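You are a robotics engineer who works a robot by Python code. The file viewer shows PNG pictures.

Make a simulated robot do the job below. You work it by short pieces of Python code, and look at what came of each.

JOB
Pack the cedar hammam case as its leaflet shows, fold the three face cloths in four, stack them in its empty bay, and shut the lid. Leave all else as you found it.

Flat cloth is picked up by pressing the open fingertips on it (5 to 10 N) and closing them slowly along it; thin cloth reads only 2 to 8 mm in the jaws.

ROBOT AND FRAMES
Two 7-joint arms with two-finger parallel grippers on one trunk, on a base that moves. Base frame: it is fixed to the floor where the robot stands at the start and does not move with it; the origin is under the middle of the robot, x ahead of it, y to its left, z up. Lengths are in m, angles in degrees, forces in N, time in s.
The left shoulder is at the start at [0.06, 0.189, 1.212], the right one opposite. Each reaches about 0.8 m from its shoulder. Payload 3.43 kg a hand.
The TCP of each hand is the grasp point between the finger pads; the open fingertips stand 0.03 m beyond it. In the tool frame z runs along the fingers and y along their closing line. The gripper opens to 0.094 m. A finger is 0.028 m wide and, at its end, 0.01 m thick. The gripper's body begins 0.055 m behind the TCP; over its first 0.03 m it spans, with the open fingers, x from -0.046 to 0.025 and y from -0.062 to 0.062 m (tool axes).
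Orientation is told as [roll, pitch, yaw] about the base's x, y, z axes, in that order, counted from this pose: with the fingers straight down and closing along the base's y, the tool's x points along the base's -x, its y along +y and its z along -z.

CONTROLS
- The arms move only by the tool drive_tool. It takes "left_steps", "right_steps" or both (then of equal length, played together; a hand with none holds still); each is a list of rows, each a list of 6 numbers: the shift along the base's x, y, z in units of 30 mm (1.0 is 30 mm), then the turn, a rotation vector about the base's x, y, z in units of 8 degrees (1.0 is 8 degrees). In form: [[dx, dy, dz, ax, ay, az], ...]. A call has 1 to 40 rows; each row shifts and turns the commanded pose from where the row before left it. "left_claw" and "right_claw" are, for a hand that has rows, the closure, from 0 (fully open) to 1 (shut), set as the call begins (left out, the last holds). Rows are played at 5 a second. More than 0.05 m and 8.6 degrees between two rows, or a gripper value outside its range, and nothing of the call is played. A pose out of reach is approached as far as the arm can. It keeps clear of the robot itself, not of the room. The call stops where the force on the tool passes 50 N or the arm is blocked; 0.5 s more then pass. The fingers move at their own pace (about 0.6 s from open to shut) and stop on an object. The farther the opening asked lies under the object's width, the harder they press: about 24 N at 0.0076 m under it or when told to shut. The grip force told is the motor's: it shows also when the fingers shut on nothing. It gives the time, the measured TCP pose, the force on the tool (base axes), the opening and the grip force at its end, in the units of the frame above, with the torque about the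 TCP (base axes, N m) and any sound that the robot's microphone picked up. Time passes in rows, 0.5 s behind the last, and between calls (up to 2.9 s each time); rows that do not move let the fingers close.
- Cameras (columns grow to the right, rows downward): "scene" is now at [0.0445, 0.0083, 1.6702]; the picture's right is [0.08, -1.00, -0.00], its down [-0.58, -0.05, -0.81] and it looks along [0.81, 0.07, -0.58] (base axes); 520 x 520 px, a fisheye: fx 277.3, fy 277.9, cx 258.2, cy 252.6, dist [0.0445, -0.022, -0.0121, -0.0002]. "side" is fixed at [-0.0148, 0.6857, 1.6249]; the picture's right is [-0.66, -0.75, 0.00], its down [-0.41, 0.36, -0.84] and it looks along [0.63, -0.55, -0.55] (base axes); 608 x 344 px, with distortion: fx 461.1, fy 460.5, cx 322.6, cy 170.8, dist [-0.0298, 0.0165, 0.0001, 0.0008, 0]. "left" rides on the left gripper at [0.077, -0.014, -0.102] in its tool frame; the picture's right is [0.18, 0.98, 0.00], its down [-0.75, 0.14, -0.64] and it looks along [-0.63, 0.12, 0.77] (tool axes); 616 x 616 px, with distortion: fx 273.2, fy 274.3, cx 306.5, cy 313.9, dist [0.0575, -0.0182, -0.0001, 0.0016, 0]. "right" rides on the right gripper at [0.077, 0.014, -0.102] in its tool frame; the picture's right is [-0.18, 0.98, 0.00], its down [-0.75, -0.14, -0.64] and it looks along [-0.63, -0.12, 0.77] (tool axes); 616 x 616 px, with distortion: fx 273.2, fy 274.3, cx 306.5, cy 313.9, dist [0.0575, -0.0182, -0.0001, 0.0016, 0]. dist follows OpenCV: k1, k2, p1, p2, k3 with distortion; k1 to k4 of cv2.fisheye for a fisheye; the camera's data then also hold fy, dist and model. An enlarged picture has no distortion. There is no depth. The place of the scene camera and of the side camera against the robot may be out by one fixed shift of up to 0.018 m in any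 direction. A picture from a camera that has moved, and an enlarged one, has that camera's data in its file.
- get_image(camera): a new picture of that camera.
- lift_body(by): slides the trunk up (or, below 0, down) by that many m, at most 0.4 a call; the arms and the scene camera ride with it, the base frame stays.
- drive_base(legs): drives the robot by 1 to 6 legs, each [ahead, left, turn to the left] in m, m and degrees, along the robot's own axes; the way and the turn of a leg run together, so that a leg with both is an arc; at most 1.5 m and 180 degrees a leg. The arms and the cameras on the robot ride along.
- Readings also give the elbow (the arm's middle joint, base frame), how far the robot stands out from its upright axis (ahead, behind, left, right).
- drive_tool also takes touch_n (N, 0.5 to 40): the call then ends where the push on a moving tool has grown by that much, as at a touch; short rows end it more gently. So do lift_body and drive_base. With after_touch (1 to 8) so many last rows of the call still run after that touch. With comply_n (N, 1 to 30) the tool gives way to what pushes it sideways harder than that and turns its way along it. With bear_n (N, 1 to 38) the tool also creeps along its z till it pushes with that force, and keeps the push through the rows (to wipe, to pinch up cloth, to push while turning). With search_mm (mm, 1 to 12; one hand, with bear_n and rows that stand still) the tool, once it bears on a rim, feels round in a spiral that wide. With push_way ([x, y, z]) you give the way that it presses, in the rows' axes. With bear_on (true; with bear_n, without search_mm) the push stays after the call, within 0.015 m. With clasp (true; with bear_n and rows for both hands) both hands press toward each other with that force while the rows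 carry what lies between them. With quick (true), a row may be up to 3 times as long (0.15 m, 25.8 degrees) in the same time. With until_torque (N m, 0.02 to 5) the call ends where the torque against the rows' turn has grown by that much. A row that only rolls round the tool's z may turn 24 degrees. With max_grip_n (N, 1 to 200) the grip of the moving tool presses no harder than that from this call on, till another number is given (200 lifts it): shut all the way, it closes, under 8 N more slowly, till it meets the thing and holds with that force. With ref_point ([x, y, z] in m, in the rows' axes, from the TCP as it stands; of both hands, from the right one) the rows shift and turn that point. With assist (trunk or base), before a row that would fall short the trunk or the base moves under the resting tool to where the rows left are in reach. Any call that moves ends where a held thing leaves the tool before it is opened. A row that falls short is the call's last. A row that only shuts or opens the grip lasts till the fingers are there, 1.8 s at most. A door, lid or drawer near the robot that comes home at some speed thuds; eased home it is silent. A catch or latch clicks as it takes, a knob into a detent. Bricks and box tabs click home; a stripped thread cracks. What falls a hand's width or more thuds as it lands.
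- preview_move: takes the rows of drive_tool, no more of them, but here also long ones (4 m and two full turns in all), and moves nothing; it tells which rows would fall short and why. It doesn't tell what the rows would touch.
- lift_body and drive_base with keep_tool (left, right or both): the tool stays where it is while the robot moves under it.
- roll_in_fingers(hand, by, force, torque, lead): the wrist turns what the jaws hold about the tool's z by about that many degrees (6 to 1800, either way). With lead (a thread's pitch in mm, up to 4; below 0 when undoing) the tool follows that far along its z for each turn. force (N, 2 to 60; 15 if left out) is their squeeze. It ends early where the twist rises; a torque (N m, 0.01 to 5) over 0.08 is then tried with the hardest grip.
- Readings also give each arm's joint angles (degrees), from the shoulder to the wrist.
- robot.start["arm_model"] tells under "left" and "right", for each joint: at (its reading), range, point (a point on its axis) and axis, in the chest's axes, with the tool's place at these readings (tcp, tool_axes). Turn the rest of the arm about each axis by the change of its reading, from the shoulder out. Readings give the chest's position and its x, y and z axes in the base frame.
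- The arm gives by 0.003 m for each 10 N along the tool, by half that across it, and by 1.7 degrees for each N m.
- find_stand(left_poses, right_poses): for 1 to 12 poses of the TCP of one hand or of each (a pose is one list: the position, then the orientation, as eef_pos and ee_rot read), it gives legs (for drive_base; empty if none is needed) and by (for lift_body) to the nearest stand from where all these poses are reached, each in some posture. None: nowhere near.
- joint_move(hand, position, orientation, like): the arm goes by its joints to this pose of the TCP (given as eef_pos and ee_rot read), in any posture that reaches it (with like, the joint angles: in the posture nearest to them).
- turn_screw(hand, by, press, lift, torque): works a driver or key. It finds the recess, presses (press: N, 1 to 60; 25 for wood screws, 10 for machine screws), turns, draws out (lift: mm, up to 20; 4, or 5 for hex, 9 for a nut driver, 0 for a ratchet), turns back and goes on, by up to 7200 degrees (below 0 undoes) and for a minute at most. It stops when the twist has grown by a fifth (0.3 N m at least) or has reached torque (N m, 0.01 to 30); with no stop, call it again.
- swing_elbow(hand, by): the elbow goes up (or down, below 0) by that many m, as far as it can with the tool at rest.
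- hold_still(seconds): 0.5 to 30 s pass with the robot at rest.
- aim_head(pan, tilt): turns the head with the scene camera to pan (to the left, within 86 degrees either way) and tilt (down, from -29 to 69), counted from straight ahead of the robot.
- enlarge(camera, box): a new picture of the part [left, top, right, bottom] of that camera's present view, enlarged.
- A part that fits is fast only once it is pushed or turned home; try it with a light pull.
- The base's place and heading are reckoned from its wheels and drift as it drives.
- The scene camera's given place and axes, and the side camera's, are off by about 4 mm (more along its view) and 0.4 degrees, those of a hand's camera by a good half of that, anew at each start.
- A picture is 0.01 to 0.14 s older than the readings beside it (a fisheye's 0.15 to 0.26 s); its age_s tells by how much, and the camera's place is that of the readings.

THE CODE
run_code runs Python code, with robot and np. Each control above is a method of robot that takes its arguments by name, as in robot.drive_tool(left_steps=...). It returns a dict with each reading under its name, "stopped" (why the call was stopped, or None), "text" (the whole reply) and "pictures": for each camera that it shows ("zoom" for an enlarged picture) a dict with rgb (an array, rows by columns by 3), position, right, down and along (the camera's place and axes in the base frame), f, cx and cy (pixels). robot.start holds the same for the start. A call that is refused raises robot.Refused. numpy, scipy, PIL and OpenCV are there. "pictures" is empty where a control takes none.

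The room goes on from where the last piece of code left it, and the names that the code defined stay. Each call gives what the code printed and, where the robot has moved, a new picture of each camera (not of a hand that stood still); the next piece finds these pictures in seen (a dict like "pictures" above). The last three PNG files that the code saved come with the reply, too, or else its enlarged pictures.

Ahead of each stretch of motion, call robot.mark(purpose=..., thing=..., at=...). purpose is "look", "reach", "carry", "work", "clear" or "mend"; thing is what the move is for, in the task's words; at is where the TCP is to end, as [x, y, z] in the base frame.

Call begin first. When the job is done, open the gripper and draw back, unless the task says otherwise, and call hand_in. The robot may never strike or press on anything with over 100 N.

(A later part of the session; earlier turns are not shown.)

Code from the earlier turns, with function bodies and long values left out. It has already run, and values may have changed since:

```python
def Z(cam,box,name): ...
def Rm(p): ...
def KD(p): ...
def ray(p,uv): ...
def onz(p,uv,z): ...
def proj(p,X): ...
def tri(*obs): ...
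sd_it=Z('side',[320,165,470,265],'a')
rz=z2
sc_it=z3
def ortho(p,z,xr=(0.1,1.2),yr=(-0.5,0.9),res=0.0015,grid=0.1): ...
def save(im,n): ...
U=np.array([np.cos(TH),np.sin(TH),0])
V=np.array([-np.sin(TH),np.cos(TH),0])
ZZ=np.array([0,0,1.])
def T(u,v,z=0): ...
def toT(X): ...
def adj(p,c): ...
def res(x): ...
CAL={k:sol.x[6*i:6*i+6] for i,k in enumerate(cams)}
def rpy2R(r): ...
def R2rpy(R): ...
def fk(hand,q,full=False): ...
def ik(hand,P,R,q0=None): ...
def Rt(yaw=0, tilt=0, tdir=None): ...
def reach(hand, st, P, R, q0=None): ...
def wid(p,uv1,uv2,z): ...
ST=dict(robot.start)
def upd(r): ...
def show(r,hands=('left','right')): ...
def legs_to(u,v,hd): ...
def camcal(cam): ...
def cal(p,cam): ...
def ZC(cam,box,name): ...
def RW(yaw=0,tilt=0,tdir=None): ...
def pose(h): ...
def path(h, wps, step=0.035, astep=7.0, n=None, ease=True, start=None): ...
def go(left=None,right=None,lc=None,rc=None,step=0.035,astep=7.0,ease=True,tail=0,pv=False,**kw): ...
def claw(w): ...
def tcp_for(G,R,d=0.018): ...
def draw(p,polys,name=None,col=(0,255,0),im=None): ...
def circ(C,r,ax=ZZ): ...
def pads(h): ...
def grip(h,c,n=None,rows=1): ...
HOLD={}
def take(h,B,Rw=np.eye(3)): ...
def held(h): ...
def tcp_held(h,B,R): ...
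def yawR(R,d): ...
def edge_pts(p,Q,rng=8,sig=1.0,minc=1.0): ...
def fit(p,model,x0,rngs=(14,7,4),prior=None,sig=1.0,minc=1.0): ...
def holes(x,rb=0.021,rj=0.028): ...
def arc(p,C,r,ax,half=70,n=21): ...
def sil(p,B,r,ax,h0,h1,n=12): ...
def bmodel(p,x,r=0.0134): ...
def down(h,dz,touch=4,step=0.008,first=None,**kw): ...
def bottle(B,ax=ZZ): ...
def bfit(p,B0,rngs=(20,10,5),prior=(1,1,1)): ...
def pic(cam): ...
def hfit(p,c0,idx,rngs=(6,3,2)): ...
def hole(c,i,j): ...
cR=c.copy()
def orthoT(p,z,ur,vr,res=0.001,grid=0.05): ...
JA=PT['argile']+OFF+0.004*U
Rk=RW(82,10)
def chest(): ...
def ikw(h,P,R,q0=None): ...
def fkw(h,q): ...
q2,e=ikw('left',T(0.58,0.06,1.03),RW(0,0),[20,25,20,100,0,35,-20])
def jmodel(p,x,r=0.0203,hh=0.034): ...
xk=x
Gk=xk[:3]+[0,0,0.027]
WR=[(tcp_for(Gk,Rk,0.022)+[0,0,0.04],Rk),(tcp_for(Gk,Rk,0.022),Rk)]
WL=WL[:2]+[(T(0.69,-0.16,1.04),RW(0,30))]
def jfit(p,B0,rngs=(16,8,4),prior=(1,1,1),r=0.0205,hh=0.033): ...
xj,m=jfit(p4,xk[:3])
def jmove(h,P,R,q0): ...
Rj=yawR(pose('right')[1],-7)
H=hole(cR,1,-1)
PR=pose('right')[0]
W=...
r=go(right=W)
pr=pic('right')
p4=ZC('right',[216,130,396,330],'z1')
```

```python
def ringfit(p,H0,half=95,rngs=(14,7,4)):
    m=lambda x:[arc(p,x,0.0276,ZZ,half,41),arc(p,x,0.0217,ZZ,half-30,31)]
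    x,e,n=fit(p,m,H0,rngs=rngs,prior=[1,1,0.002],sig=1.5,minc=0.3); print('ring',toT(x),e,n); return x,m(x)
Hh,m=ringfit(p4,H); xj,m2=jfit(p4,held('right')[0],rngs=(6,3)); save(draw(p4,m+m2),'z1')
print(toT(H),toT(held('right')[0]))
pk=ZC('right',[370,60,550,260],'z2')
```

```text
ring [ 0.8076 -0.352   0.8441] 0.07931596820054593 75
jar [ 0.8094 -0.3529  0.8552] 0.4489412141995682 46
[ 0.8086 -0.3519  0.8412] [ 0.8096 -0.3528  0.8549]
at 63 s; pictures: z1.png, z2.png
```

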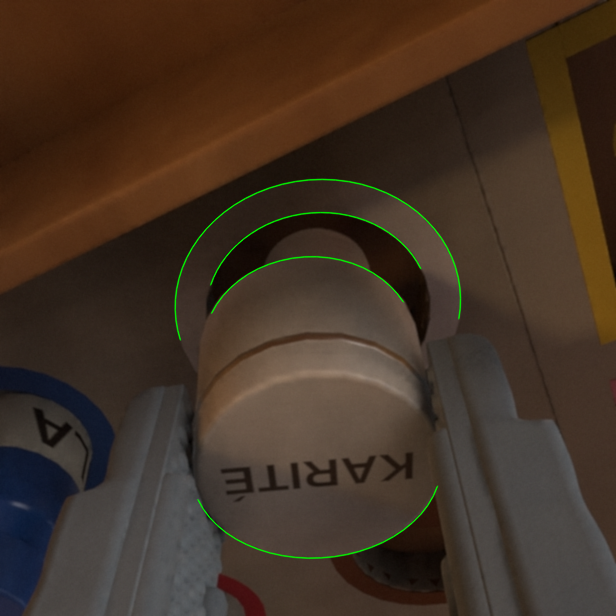

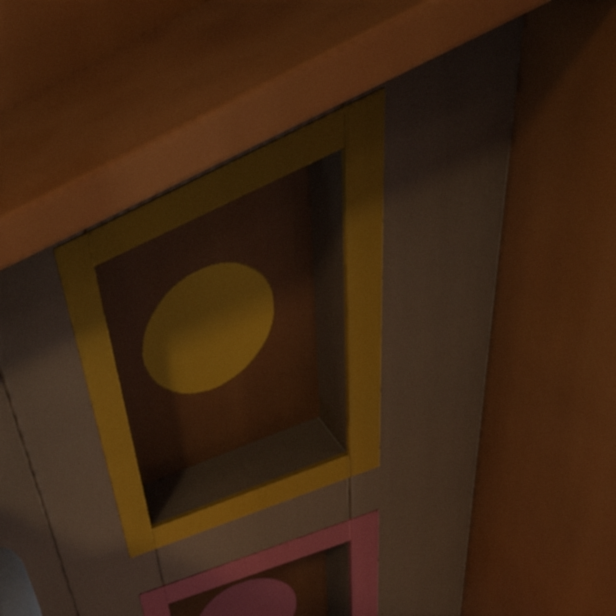

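```python
print('yellow inner',toT(onz(pk,[(95,266),(345,148),(346,455),(152,527)],Hh[2])))
print('yellow outer',toT(onz(pk,[(55,249),(385,91),(380,467),(131,557)],Hh[2])))
print('front wall',toT(onz(pk,[(520,30),(490,340),(463,600)],Hh[2])))
d=Hh-held('right')[0]; print(toT(d))
r=down('right',0.026,touch=4,first=[d[0],d[1],-0.003])
print('bottom over rim',toT(held('right')[0]-Hh))
```

```text
yellow inner [[ 0.7533 -0.3771  0.8441]
 [ 0.7181 -0.3767  0.8441]
 [ 0.7189 -0.3252  0.8441]
 [ 0.7536 -0.3258  0.8441]]
yellow outer [[ 0.7582 -0.3821  0.8441]
 [ 0.7131 -0.3814  0.8441]
 [ 0.7133 -0.3197  0.8441]
 [ 0.7586 -0.3206  0.8441]]
front wall [[ 0.6971 -0.3807  0.8441]
 [ 0.6969 -0.337   0.8441]
 [ 0.6968 -0.2771  0.8441]]
[-0.002   0.0009 -0.0109]
t=65.2 stop=stopped in row 5 (right hand): the force on the tool changed by as much as was asked; the commanded pose now lies on the row's line, as far along as the tool got
 right T[ 0.8082 -0.3536  0.8776] rot[0.0, -10.1, 97.1] F[-0.2, -0.3, -0.5] w=0.0388 g=14.2 q[-7.0, 75.1, -17.6, 71.0, 12.6, 48.4, -76.0]
 base [0.2889, -0.1697, 22.1] chest [0.2891, -0.1682, 1.1245]
bottom over rim [-0.      0.     -0.0138]
at 65 s; pictures: scene, right, side
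```

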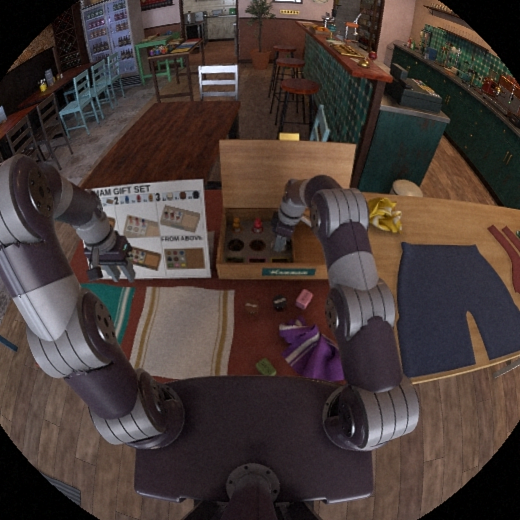

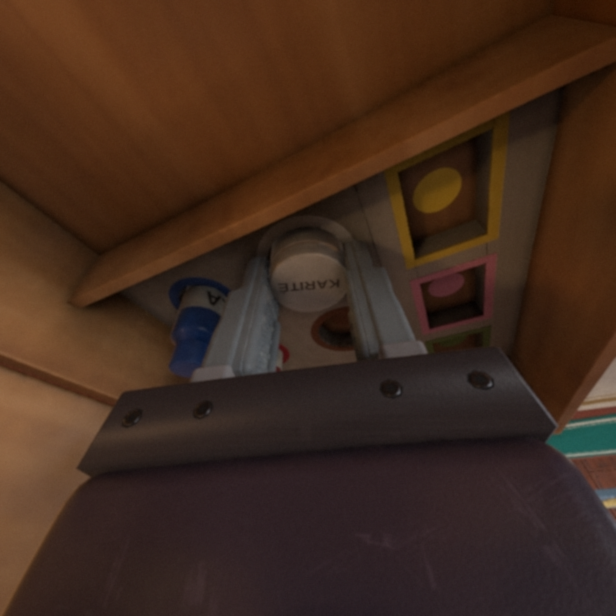

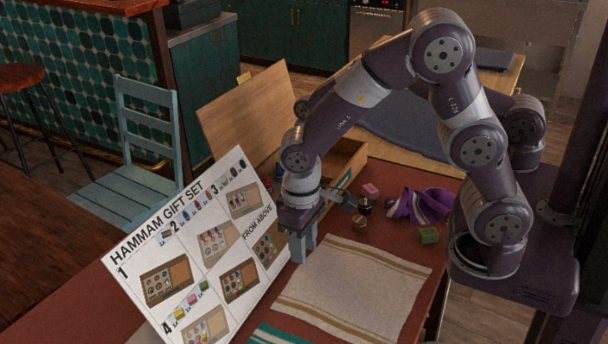

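```python
robot.mark(purpose='clear',thing='white jar (karite)',at=list(pose('right')[0]+[0,0,0.07]))
r=grip('right',claw(0.050))
ZT=0.821
Ra=RW(55,16); Ga=np.r_[(JA+0.003*V)[:2],ZT+0.027]
robot.mark(purpose='reach',thing='brown jar (argile)',at=list(tcp_for(Ga,Ra,0.022)))
PR=pose('right')[0]; pre=tcp_for(Ga,Ra,0.022)+[0,0,0.05]
W=[(PR+[0,0,0.06]-0.005*U,None),(T(0.73,-0.32,0.975),RW(68,13)),(T(0.62,-0.275,0.96),Ra),(pre,Ra)]
r=go(right=W,pv=True)
print(ikw('right',tcp_for(hole(cR,1,0)+[0,0,0.03],Ra,0.022),Ra,ST['right_joint angles']))
print(ikw('right',tcp_for(hole(cR,1,1)+[0,0,0.03],RW(62,21),0.022),RW(62,21),ST['right_joint angles']))
if 'every row' in r['text']:
    r=go(right=W)
    p3=ZC('right',[238,160,378,300],'z1')
    xj,m=jfit(p3,np.r_[Ga[:2],ZT],rngs=(30,14,6),prior=(1,1,0.001)); save(draw(p3,m),'z1')
```

```text
t=65.7 stop=None
 right T[ 0.8083 -0.3528  0.8778] rot[0.1, -10.0, 97.1] F[-0.1, 0.1, 0.1] w=0.0496 g=0.0 q[-7.1, 75.2, -17.7, 70.8, 12.5, 48.5, -75.8]
 base [0.2889, -0.1697, 22.1] chest [0.289, -0.1682, 1.1246]
  ! left_mean force: [0.15, 0.21, 0.23]
  ! right_mean force: [-0.19, -0.03, -0.06]
11 every row is in reach
(array([-13.5421,  70.8961, -17.0081,  77.4074,  17.3753,  37.7845, -54.2537]), np.float64(0.0001446175433315173))
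(array([-18.9283,  74.4293, -17.7564,  72.0277,  23.4981,  37.933 , -60.0677]), np.float64(9.225360685811629e-05))
t=68.4 stop=None
 right T[ 0.5821 -0.2646  0.9189] rot[-0.1, -15.8, 77.3] F[-0.1, 0.5, -0.2] w=0.0496 g=0.0 q[-26.5, 30.3, 11.0, 122.2, 72.2, 7.8, -99.7]
 base [0.2889, -0.1697, 22.1] chest [0.288, -0.1685, 1.1327]
jar [ 0.5861 -0.2585  0.8205] 0.8533614539028911 48
at 68 s; pictures: scene, right, side, z1.png
```

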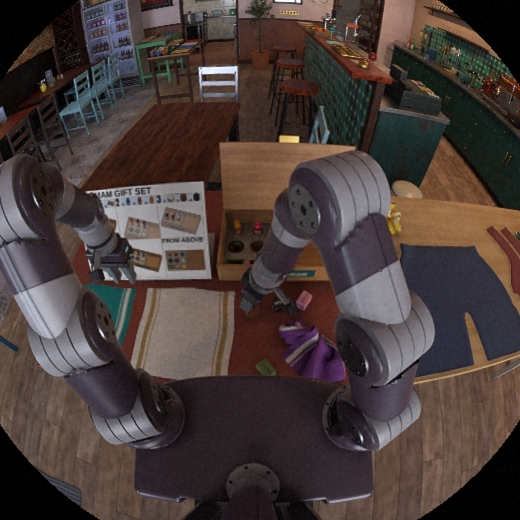

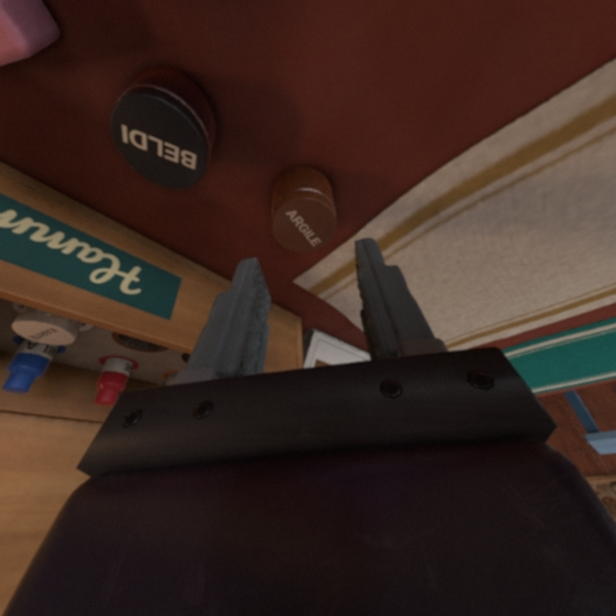

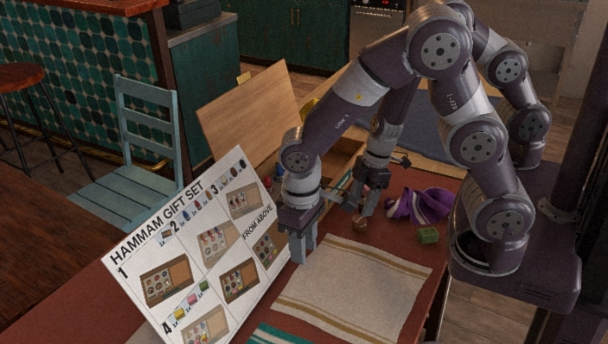

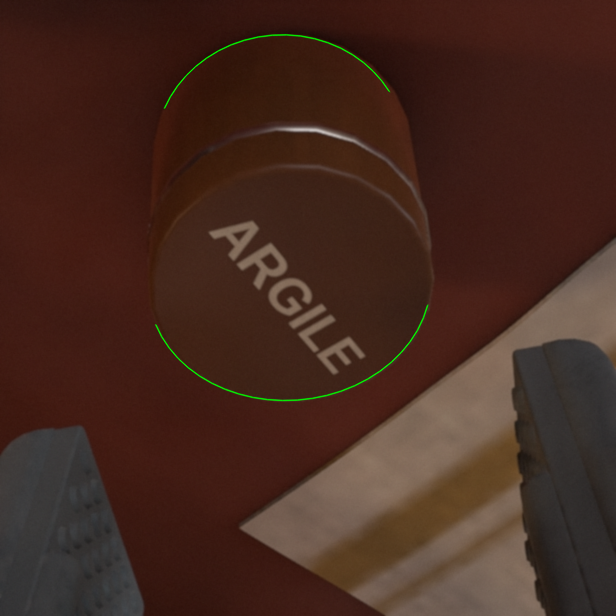

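```python
pbel=pic('right')
Ga=xj+[0,0,0.028]
r=go(right=[(tcp_for(Ga,Ra,0.022),Ra)],step=0.018,rc=claw(0.058))
r=grip('right',1.0,15)
p4=ZC('right',[226,180,386,340],'z1')
xj2,m=jfit(p4,xj,prior=(1,1,0.002)); save(draw(p4,m),'z1'); take('right',xj2); print(HOLD['right'][0])
assert 0.036<ST['right_grip_width']<0.041
Rj=pose('right')[1]
H=Hh+0.072*V+0.0004*U
robot.mark(purpose='carry',thing='brown jar (argile)',at=list(tcp_held('right',H-[0,0,0.014],Rj)))
PR=pose('right')[0]
W=[(PR+[0,0,0.06]+0.01*U,None),(tcp_held('right',T(0.665,-0.268,0.935),Rj),Rj),(tcp_held('right',H+[0,0,0.075]-0.04*U,Rj),Rj),(tcp_held('right',H+[0,0,0.012],Rj),Rj)]
r=go(right=W)
p4=ZC('right',[216,130,396,330],'z2')
Hh2,m=ringfit(p4,H); xj,m2=jfit(p4,held('right')[0],rngs=(6,3)); save(draw(p4,m+m2),'z2')
print(toT(H),toT(held('right')[0]))
```

```text
t=69.6 stop=None
 right T[ 0.5832 -0.2636  0.8696] rot[-0.1, -15.8, 77.3] F[-0.1, -0.4, 0.0] w=0.0575 g=0.0 q[-26.6, 23.6, 39.1, 102.7, 85.9, 7.4, -113.4]
 base [0.2889, -0.1697, 22.1] chest [0.2881, -0.1685, 1.1327]
t=70.7 stop=None
 right T[ 0.5828 -0.2636  0.8705] rot[0.0, -16.1, 77.3] F[-0.4, -0.6, 2.5] w=0.0388 g=13.9 q[-26.5, 22.8, 40.1, 102.3, 86.1, 7.6, -113.7]
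 base [0.2889, -0.1697, 22.1] chest [0.2879, -0.1686, 1.1328]
  ! left_mean force: [0.01, 0.54, -0.28]
  ! right_mean force: [-0.17, -0.13, 0.31]
jar [ 0.5851 -0.2579  0.8219] 0.7746942941740403 47
[0.0078 0.0014 0.0483]
t=73.3 stop=None
 right T[ 0.8062 -0.2854  0.9044] rot[0.1, -16.1, 77.2] F[-0.7, -0.4, -0.5] w=0.0384 g=13.5 q[-13.4, 69.8, -14.3, 76.2, 17.7, 37.4, -54.7]
 base [0.2889, -0.1697, 22.1] chest [0.289, -0.168, 1.1405]
ring [ 0.809  -0.2801  0.8432] 0.43176168767367074 75
jar [ 0.8071 -0.2809  0.8578] 0.5427504103760225 22
[ 0.808  -0.28    0.8441] [ 0.8084 -0.2797  0.8558]
at 73 s; pictures: scene, right, side, z1.png, z2.png
```

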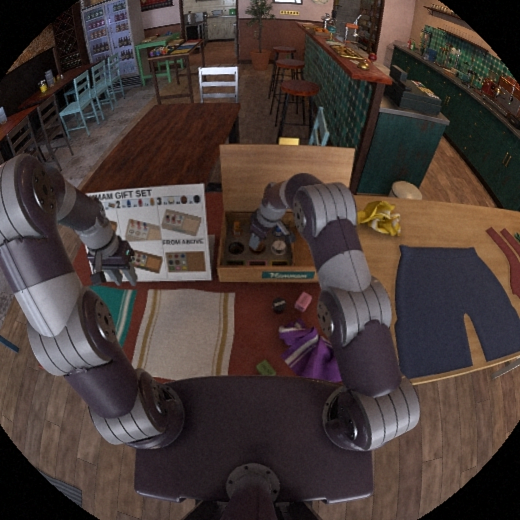

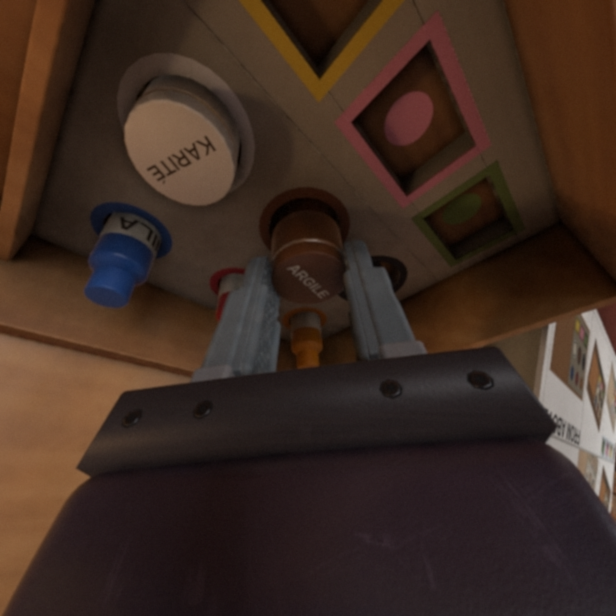

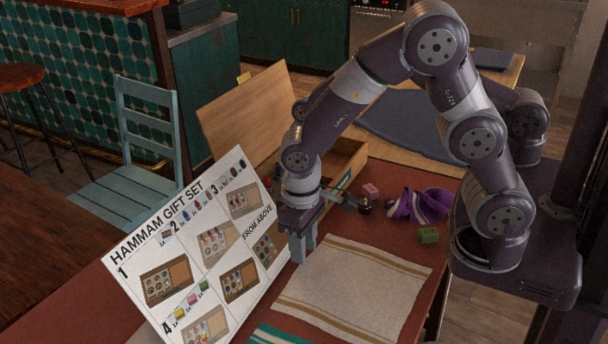

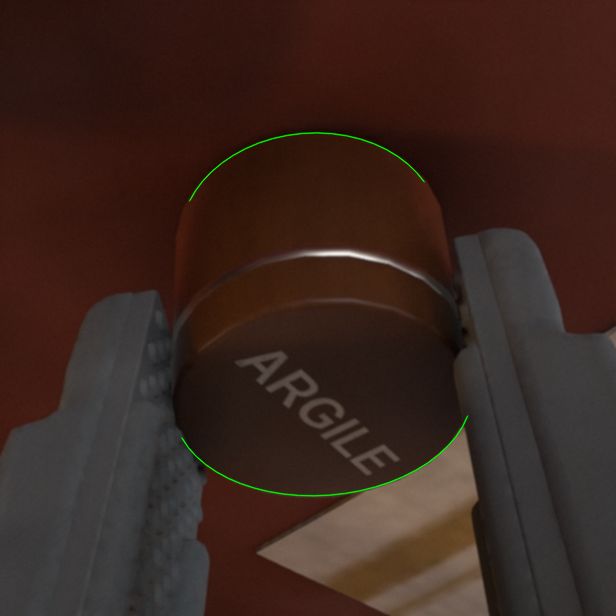

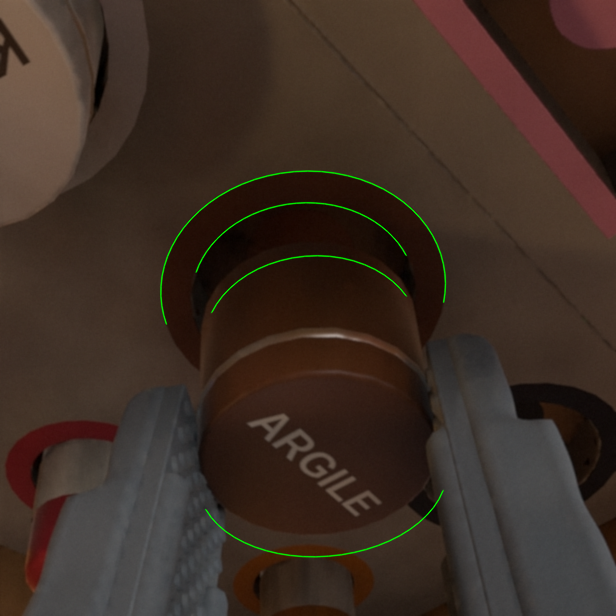

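```python
def bright(p,g=0.55): q=dict(p); q['rgb']=(255*(p['rgb']/255.)**g).astype(np.uint8); return q
p4=bright(ZC('right',[226,180,386,340],'z1')); save(p4['rgb'],'z1')
def jm2(p,x,r=0.0205,hh=0.033):
    B=np.array(x[:3]); ax=np.array([x[3],x[4],1.]); ax/=np.linalg.norm(ax)
    d=np.array(p['position'])-B; d-=ax*(d@ax); d/=np.linalg.norm(d); e=np.cross(ax,d); t=np.radians(np.linspace(115,245,25))[:,None]
    return [arc(p,B,r-0.0008,ax,60),B+hh*ax+(r-0.0004)*(np.cos(t)*d+np.sin(t)*e),arc(p,B+0.0235*ax,r,ax,60),arc(p,B+hh*ax,r-0.001,ax,60)]
save(draw(p4,jm2(p4,np.r_[held('right')[0],0,0])),'z2')
```

```text
at 73 s; pictures: z1.png, z2.png
```

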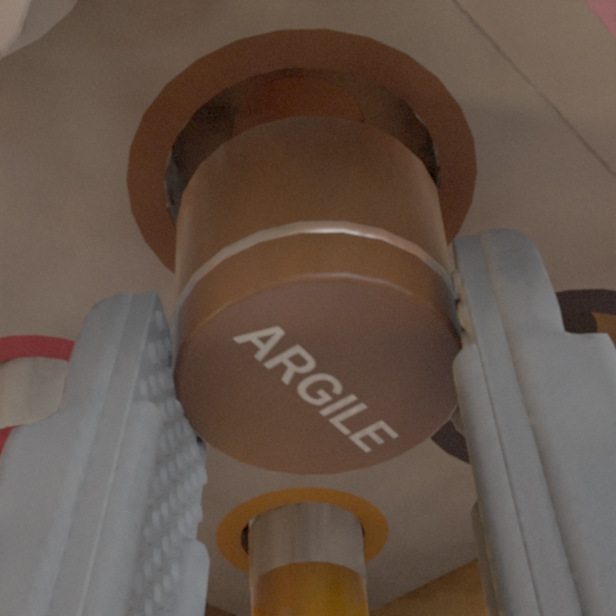

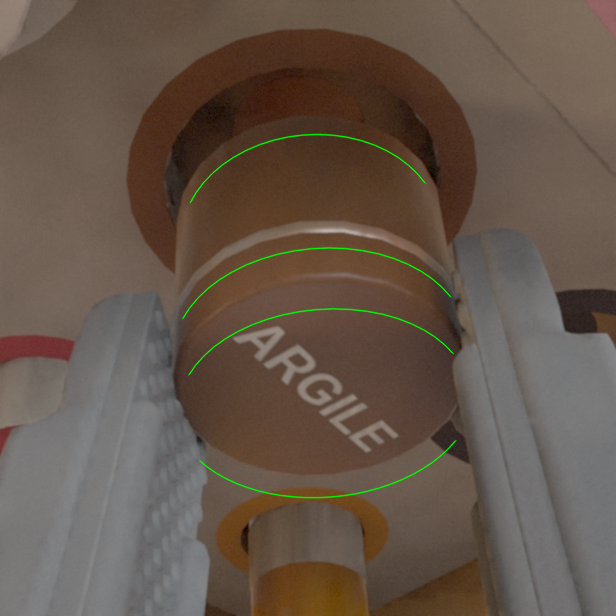

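```python
B0=held('right')[0]-[0,0,0.0048]
m=lambda x:[jm2(p4,x)[i] for i in (0,1)]+[arc(p4,x[:3]+x[5]*np.array([x[3],x[4],1]),0.0195,np.array([x[3],x[4],1])/np.linalg.norm([x[3],x[4],1]),60)]
x,e,n=fit(p4,m,np.r_[B0,0,0,0.032],rngs=(8,5,3),prior=[0.003,0.003,0.003,0.05,0.05,0.001],sig=1.2,minc=0.3); print(toT(x[:3]),toT(np.r_[x[3:5],0]),x[5],e,n)
save(draw(p4,m(x)),'z1')
x1,m1=jfit(p4,B0,rngs=(8,4),prior=(0.003,0.003,0.003)); print(toT(B0))
```

```text
[ 0.8085 -0.2796  0.8513] [ 0.0019 -0.0022  0.    ] 0.0311458898889085 0.3446567536272166 68
jar [ 0.8085 -0.2796  0.8513] 0.4025547690733055 48
[ 0.8084 -0.2797  0.851 ]
at 73 s; pictures: z1.png
```

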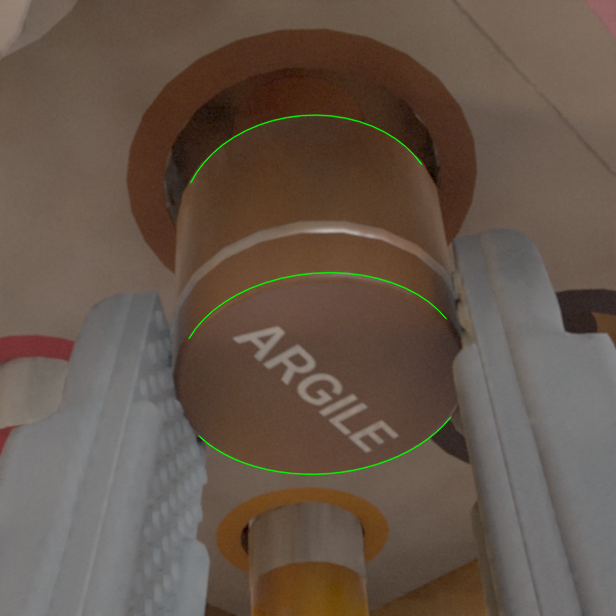

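```python
take('right',x1)
d=Hh2-held('right')[0]; print(toT(d))
r=down('right',0.024,touch=4,first=[d[0],d[1],-0.002])
print('bottom over rim',toT(held('right')[0]-Hh2))
print(toT(onz(pbel,(161,137),0.854)))
```

```text
[ 0.0004 -0.0005 -0.0081]
t=75.2 stop=stopped in row 4 (right hand): the force on the tool changed by as much as was asked; the commanded pose now lies on the row's line, as far along as the tool got
 right T[ 0.8076 -0.2858  0.8823] rot[0.1, -16.1, 77.2] F[0.3, 0.2, 0.2] w=0.0384 g=13.5 q[-13.4, 72.3, -13.4, 74.4, 18.5, 35.8, -55.7]
 base [0.2889, -0.1697, 22.1] chest [0.2888, -0.168, 1.1404]
bottom over rim [ 0.0009  0.0001 -0.014 ]
[ 0.595  -0.3407  0.854 ]
at 75 s; pictures: scene, right, side
```

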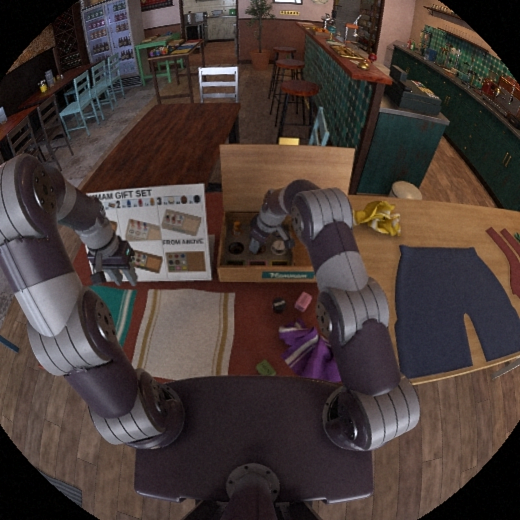

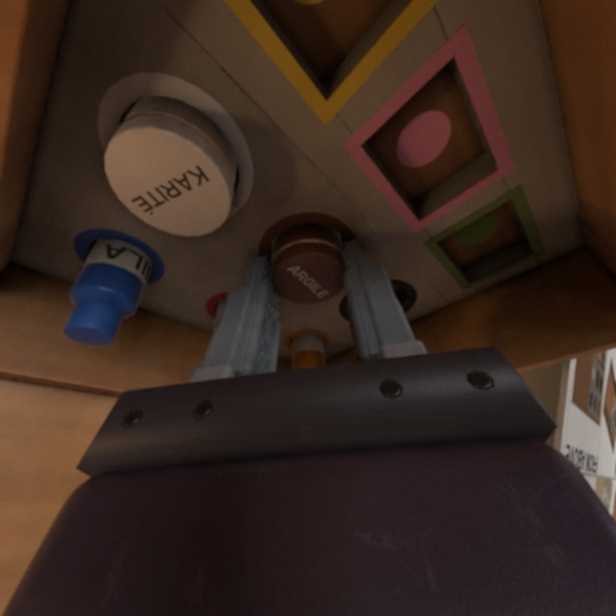

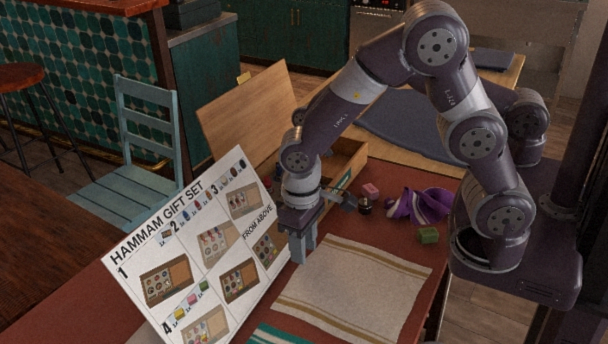

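```python
print('purple peak',toT(tri((adj(sd_it,CAL['side']),(341,76)),(adj(rz,CAL['right']),(264,425)),(adj(sc_it,CAL['scene']),(193,167)))[0]))
robot.mark(purpose='clear',thing='brown jar (argile)',at=list(pose('right')[0]+[0,0,0.07]))
r=grip('right',claw(0.050))
Ra=RW(64,20); Ga=T(0.597,-0.341,ZT+0.029)
robot.mark(purpose='reach',thing='black jar (beldi)',at=list(tcp_for(Ga,Ra,0.022)))
PR=pose('right')[0]; pre=tcp_for(Ga,Ra,0.022)+[0,0,0.05]
W=[(PR+[0,0,0.06]-0.005*U,None),(T(0.73,-0.31,0.975),RW(58,17)),(T(0.63,-0.345,0.96),Ra),(pre,Ra)]
r=go(right=W+[(pre-[0,0,0.05],Ra)],pv=True)
if 'every row' in r['text']:
    r=go(right=W)
    p3=bright(ZC('right',[238,140,378,280],'z1'))
    xj,m=jfit(p3,np.r_[Ga[:2],ZT],rngs=(30,14,6),prior=(1,1,0.001)); save(draw(p3,m),'z1')
```

```text
purple peak [ 0.5193 -0.4251  0.8722]
t=75.5 stop=None
 right T[ 0.8065 -0.2861  0.882 ] rot[0.1, -16.1, 77.2] F[0.1, -0.3, 0.4] w=0.0507 g=0.1 q[-13.4, 72.1, -13.3, 74.8, 18.6, 35.6, -55.8]
 base [0.2889, -0.1697, 22.1] chest [0.2889, -0.168, 1.1405]
  ! left_mean force: [0.23, -0.19, 0.07]
  ! right_mean force: [-0.13, -0.04, 0.13]
12 every row is in reach
t=78.0 stop=None
 right T[ 0.5937 -0.3485  0.9216] rot[0.0, -20.2, 85.9] F[-0.2, 0.1, 0.1] w=0.0507 g=0.1 q[-8.0, 29.3, 17.5, 122.4, 93.5, 16.7, -147.6]
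 base [0.2889, -0.1697, 22.1] chest [0.2883, -0.1686, 1.1517]
jar [ 0.6002 -0.3373  0.821 ] 0.49955713671007196 47
at 78 s; pictures: scene, right, side, z1.png
```

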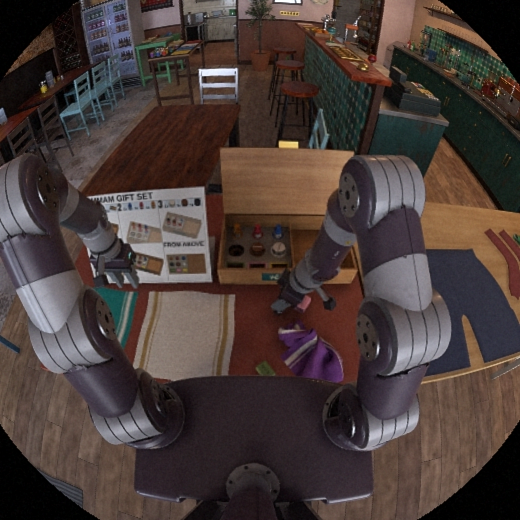

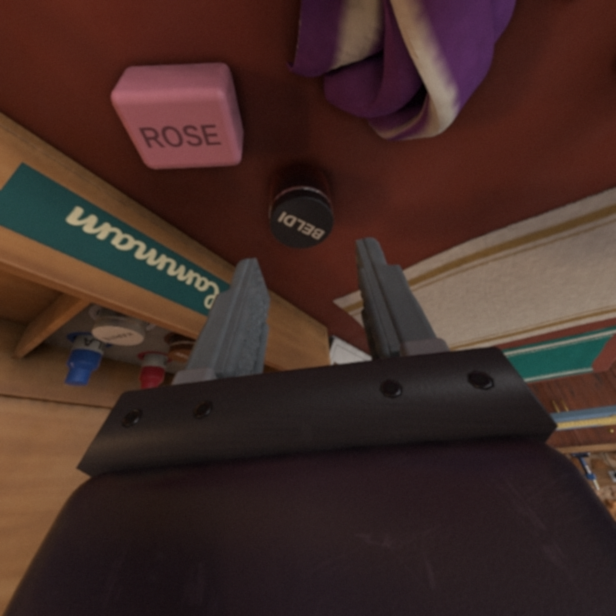

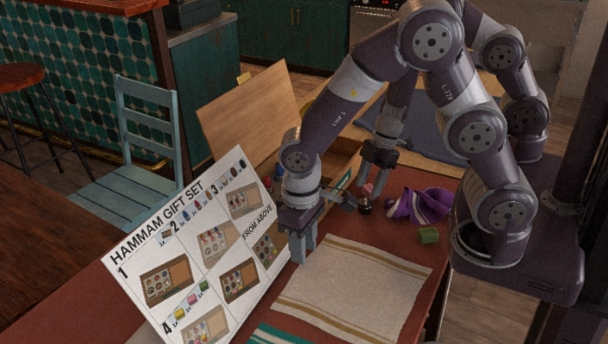

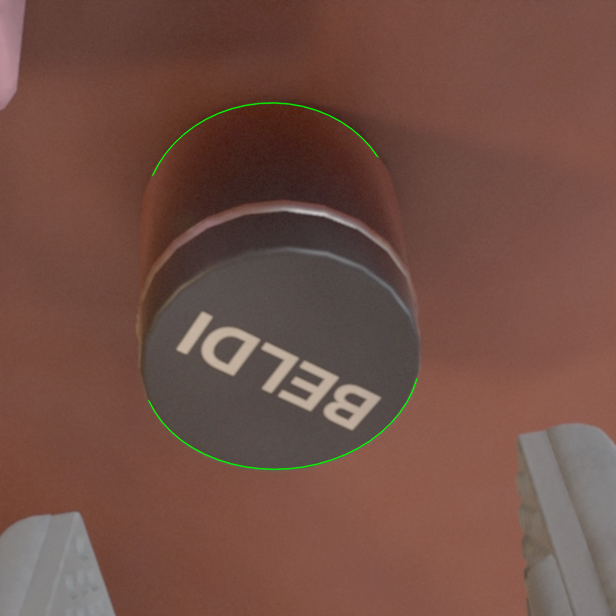

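```python
pros=pic('right')
Ga=xj+[0,0,0.0285]
r=go(right=[(tcp_for(Ga,Ra,0.022),Ra)],step=0.018,rc=claw(0.058))
r=grip('right',1.0,24)
p4=bright(ZC('right',[226,180,386,340],'z1'))
xj2,m=jfit(p4,xj,prior=(1,1,0.002)); save(draw(p4,m),'z1'); take('right',xj2); print(HOLD['right'][0])
assert 0.035<ST['right_grip_width']<0.041
Rj=pose('right')[1]
H=Hh2+0.072*V+0.0004*U
robot.mark(purpose='carry',thing='black jar (beldi)',at=list(tcp_held('right',H-[0,0,0.014],Rj)))
PR=pose('right')[0]
W=[(PR+[0,0,0.06]+0.01*U,None),(tcp_held('right',T(0.67,-0.30,0.935),Rj),Rj),(tcp_held('right',H+[0,0,0.075]-0.035*U-0.02*V,Rj),Rj),(tcp_held('right',H+[0,0,0.014],Rj),Rj)]
r=go(right=W,step=0.03)
p4=bright(ZC('right',[216,130,396,330],'z2'))
Hh3,m=ringfit(p4,H); xj,m2=jfit(p4,held('right')[0],rngs=(25,10,4),prior=(0.003,0.003,0.005)); save(draw(p4,m+m2),'z2')
print(toT(H),toT(held('right')[0]))
```

```text
t=79.1 stop=None
 right T[ 0.5978 -0.3433  0.8695] rot[-0.2, -19.9, 86.3] F[-0.2, -0.2, 0.4] w=0.0585 g=0.1 q[-9.0, 31.5, 34.6, 107.4, 108.4, 17.0, -162.5]
 base [0.2889, -0.1697, 22.1] chest [0.2885, -0.1685, 1.1596]
t=80.3 stop=None
 right T[ 0.5973 -0.3435  0.8703] rot[-0.1, -19.8, 86.2] F[-0.1, -0.3, -0.2] w=0.0384 g=23.7 q[-9.1, 31.7, 34.0, 107.8, 107.7, 16.9, -161.8]
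 base [0.2889, -0.1697, 22.1] chest [0.2884, -0.1685, 1.1596]
  ! left_mean force: [0.1, -0.07, 0.23]
  ! right_mean force: [-0.05, -0.16, 0.17]
jar [ 0.599  -0.337   0.8224] 0.7690597551839662 41
[0.01   0.0014 0.0473]
t=83.2 stop=None
 right T[ 0.8083 -0.2138  0.9046] rot[-0.2, -19.7, 86.3] F[-0.2, -0.1, -0.2] w=0.0384 g=23.8 q[-19.1, 76.6, -12.9, 65.6, 22.4, 38.5, -61.1]
 base [0.2889, -0.1697, 22.1] chest [0.2888, -0.1678, 1.1672]
ring [ 0.8106 -0.2095  0.8429] 0.40836202080733597 73
jar [ 0.8096 -0.2082  0.8576] 0.5029299704711321 47
[ 0.8094 -0.2081  0.8432] [ 0.8101 -0.2074  0.8567]
at 83 s; pictures: scene, right, side, z1.png, z2.png
```

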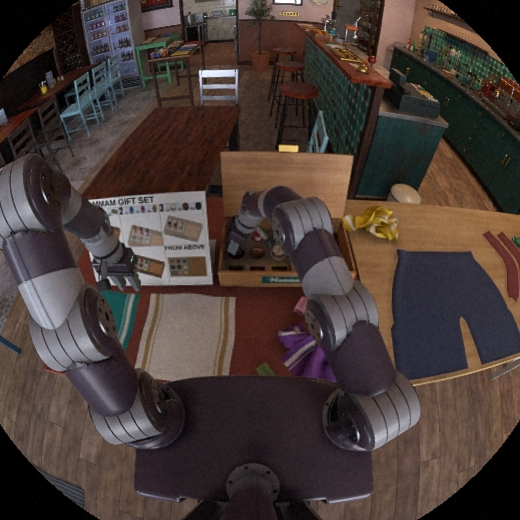

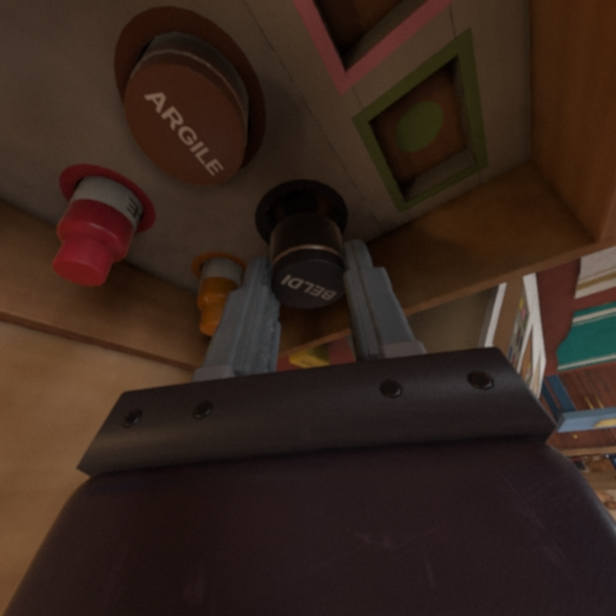

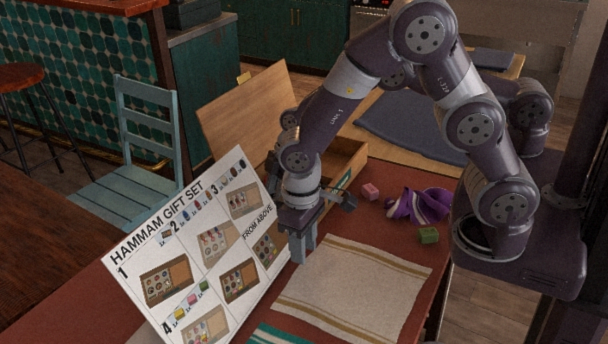

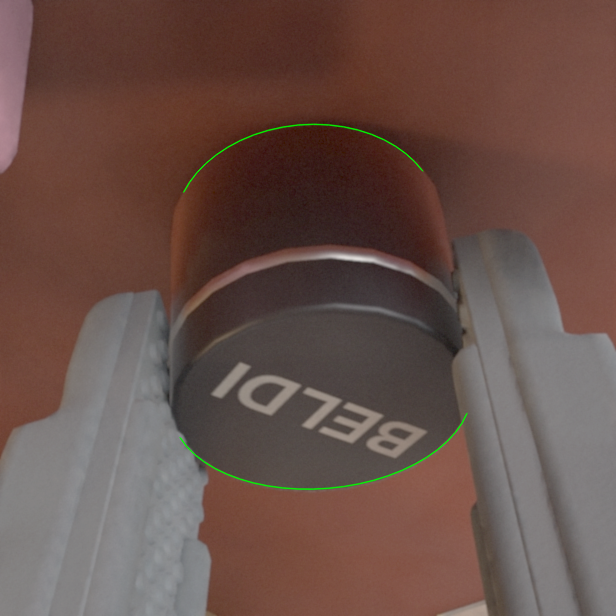

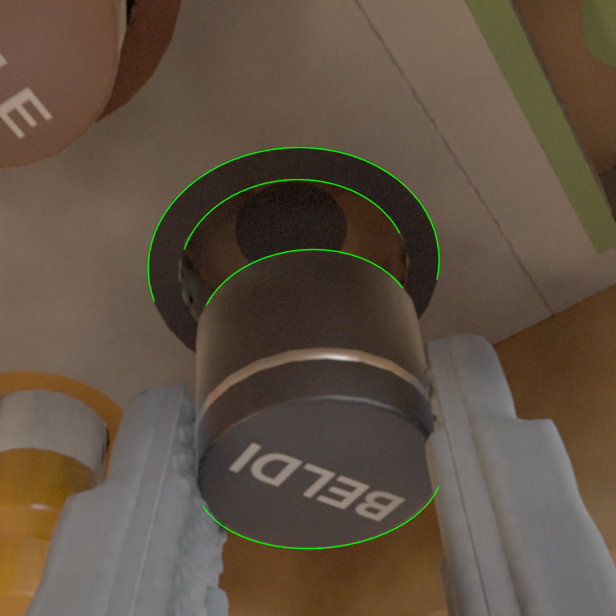

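```python
d=Hh3-(held('right')[0]+xj)/2; print(toT(d))
r=down('right',0.029,touch=4,first=[d[0],d[1],-0.004])
print('bottom over rim',toT(held('right')[0]-Hh3))
print('rose top',toT(onz(pros,[(110,95),(233,93),(243,165),(149,170)],0.848)))
```

```text
[ 0.0008 -0.0017 -0.0142]
t=85.2 stop=stopped in row 5 (right hand): the force on the tool changed by as much as was asked; the commanded pose now lies on the row's line, as far along as the tool got
 right T[ 0.8085 -0.216   0.8775] rot[-0.1, -19.7, 86.3] F[-0.6, 0.0, 0.3] w=0.0384 g=24.4 q[-18.8, 79.9, -12.0, 62.9, 23.3, 37.2, -62.5]
 base [0.2889, -0.1697, 22.1] chest [0.2885, -0.1679, 1.1672]
bottom over rim [-0.0005 -0.     -0.0133]
rose top [[ 0.6239 -0.4372  0.848 ]
 [ 0.5833 -0.4076  0.848 ]
 [ 0.603  -0.3842  0.848 ]
 [ 0.6429 -0.4116  0.848 ]]
at 85 s; pictures: scene, right, side
```

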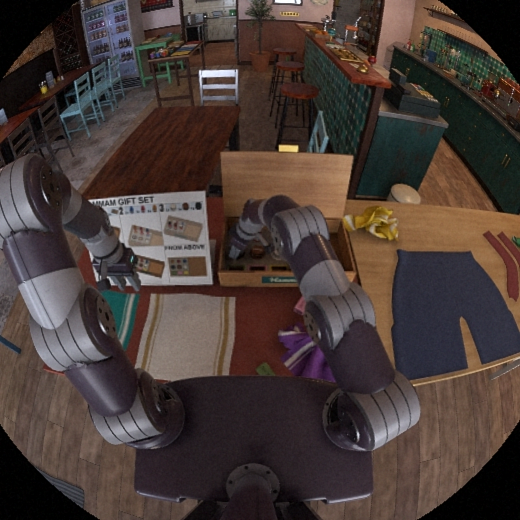

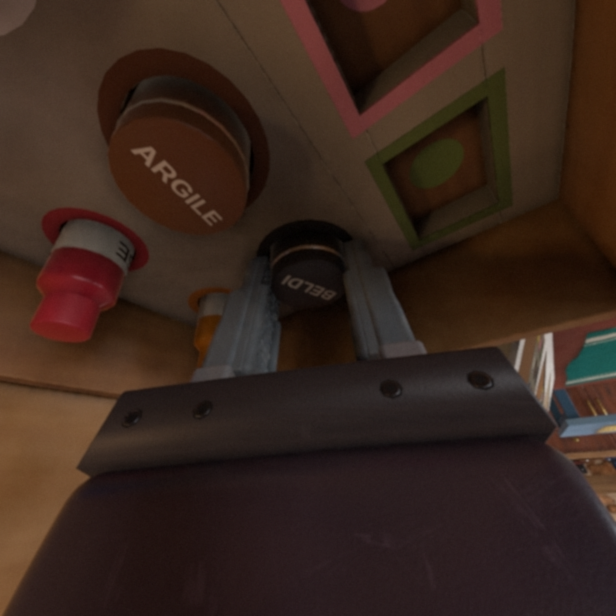

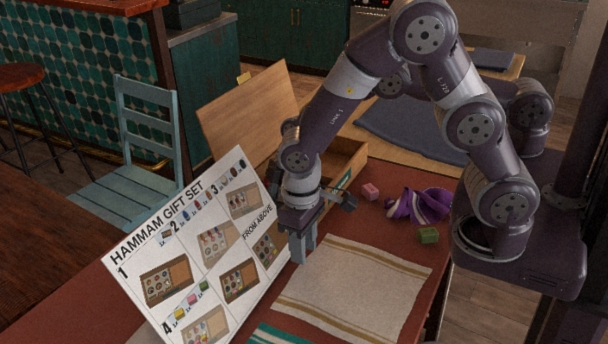

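```python
robot.mark(purpose='clear',thing='black jar (beldi)',at=list(pose('right')[0]+[0,0,0.07]))
r=grip('right',claw(0.048))
Rs=RW(145,0); Gs=T(0.613,-0.410,ZT+0.0155+0.03)
robot.mark(purpose='reach',thing='pink soap (rose)',at=list(Gs))
PR=pose('right')[0]; pre=Gs+[0,0,0.05]
W=[(PR+[0,0,0.06]-0.005*U-0.01*V,None),(T(0.73,-0.29,0.98),RW(92,8)),(T(0.64,-0.39,0.965),RW(135,0)),(pre,Rs)]
r=go(right=W+[(Gs,Rs)],pv=True)
def rect(C,yaw,L,Wd,n=9,f=0.7):
    a=np.radians(yaw); e=np.cos(a)*U+np.sin(a)*V; g=np.cross(ZZ,e); t=np.linspace(-f,f,n)[:,None]; C=np.array(C)
    # near end, far end, left side, right side
    return [C-L/2*e+t*Wd/2*g, C+L/2*e+t*Wd/2*g, C+Wd/2*g+t*L/2*e, C-Wd/2*g+t*L/2*e]
if 'every row' in r['text']:
    r=go(right=W)
    p3=ZC('right',[238,150,378,290],'z1')
    save(draw(p3,rect(T(0.613,-0.41,ZT+0.027),145,0.048,0.032,f=1)+rect(T(0.613,-0.41,ZT),145,0.048,0.032,f=1)),'z2')
```

```text
t=86.0 stop=None
 right T[ 0.8087 -0.2162  0.8773] rot[0.0, -19.6, 86.3] F[-0.6, 0.2, 0.2] w=0.0483 g=0.1 q[-18.8, 79.9, -12.0, 62.8, 23.2, 37.3, -62.4]
 base [0.2889, -0.1697, 22.1] chest [0.2887, -0.1678, 1.1672]
  ! left_mean force: [0.31, 0.16, 0.21]
  ! right_mean force: [-0.7, 0.14, 0.29]
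17 every row is in reach
t=89.4 stop=None
 right T[ 0.6126 -0.4104  0.9171] rot[0.1, -0.5, 167.2] F[-0.3, -0.3, -0.1] w=0.0483 g=0.1 q[-7.0, 42.7, 4.4, 117.3, 1.1, 15.9, -139.1]
 base [0.2889, -0.1697, 22.1] chest [0.2887, -0.1686, 1.1748]
at 89 s; pictures: scene, right, side, z1.png, z2.png
```

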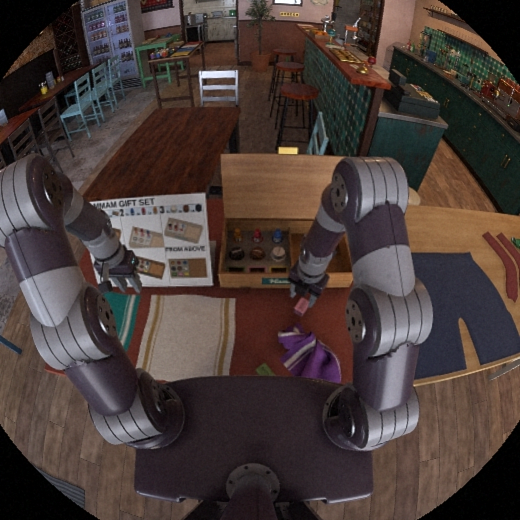

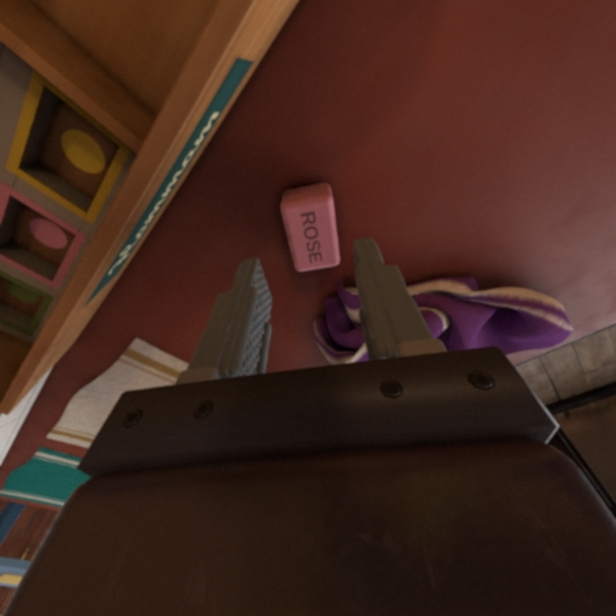

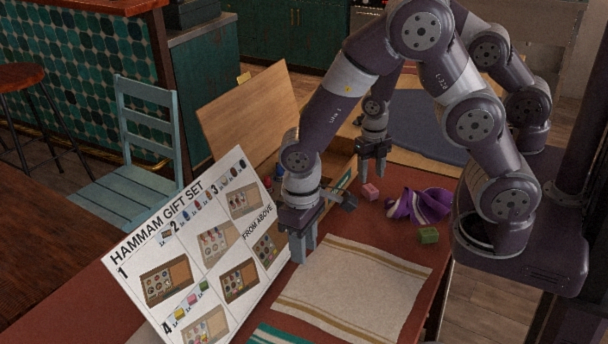

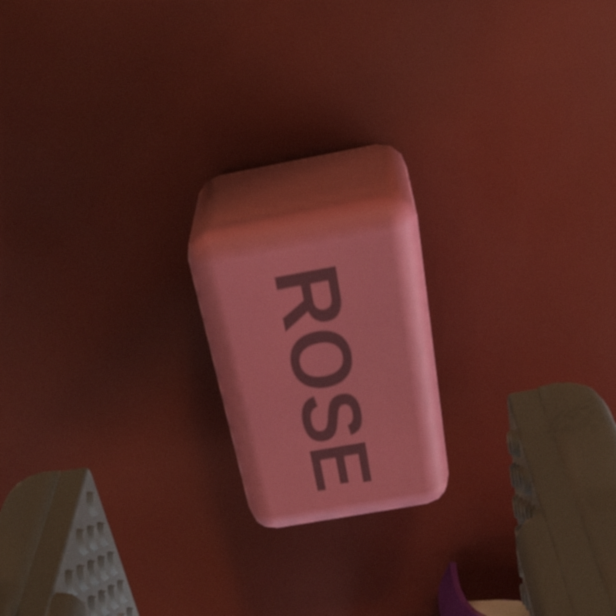

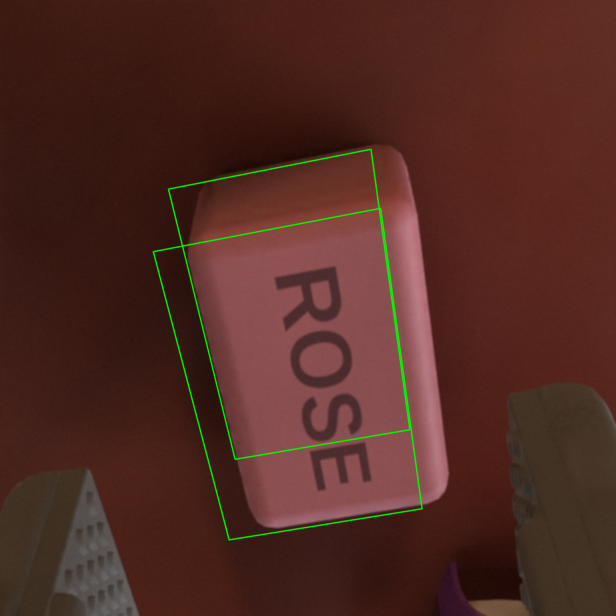

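```python
def smodel(p,x,L=0.048,Wd=0.032,Hh=0.027,rr=0.003,edges=('nb','ft','lt','rt'),Rb=None):
    B=np.array(x[:3]); a=np.radians(x[3]); e=np.cos(a)*U+np.sin(a)*V; g=np.cross(ZZ,e); z=ZZ
    if Rb is not None: e,g,z=Rb@e,Rb@g,Rb@z
    t=np.linspace(-0.8,0.8,11)[:,None]; o=[]; l=L/2-rr; w=Wd/2-rr; C=B+Hh/2*z
    for k in edges:
        h=(rr if k[1]=='b' else Hh-rr)*z
        c,dr,ln={'n':(-l*e,g,w),'f':(l*e,g,w),'l':(w*g,e,l),'r':(-w*g,e,l)}[k[0]]
        c=B+c+h; n=np.cross(dr,c-np.array(p['position'])); n/=np.linalg.norm(n)
        if n@(c-C)<0: n=-n
        o.append(c+rr*n+t*ln*dr)
    return o
def sfit(p,B0,yaw,rngs=(20,10,4),prior=(1,1,0.001,100),**kw):
    m=lambda x:smodel(p,np.r_[x[:3],x[3]*1000],**kw)
    x,e,n=fit(p,m,np.r_[B0,yaw/1000],rngs=rngs,prior=list(np.array(prior)/[1,1,1,1000]),sig=1.5,minc=0.3); print('soap',toT(x[:3]),x[3]*1000,e,n); return x[:3],x[3]*1000,m(x)
B0=np.r_[onz(p3,(325,385),ZT+0.027)[:2],ZT]
x,e,n=fit(p3,lambda x:smodel(p3,np.r_[x[:2],ZT,x[2]*1000],L=x[3],Wd=x[4]),np.r_[B0[:2],0.145,0.048,0.032],rngs=(20,10,4),sig=1.5,minc=0.3); print(x,e)
Bs,ys,m=sfit(p3,B0,145); save(draw(p3,m),'z1')
```

```text
[ 0.7218 -0.1525  0.1451  0.0499  0.0329] 0.05922394305240314
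soap [ 0.6125 -0.4156  0.8264] 145.05455533120607 0.4462860393805196 48
at 89 s; pictures: z1.png
```

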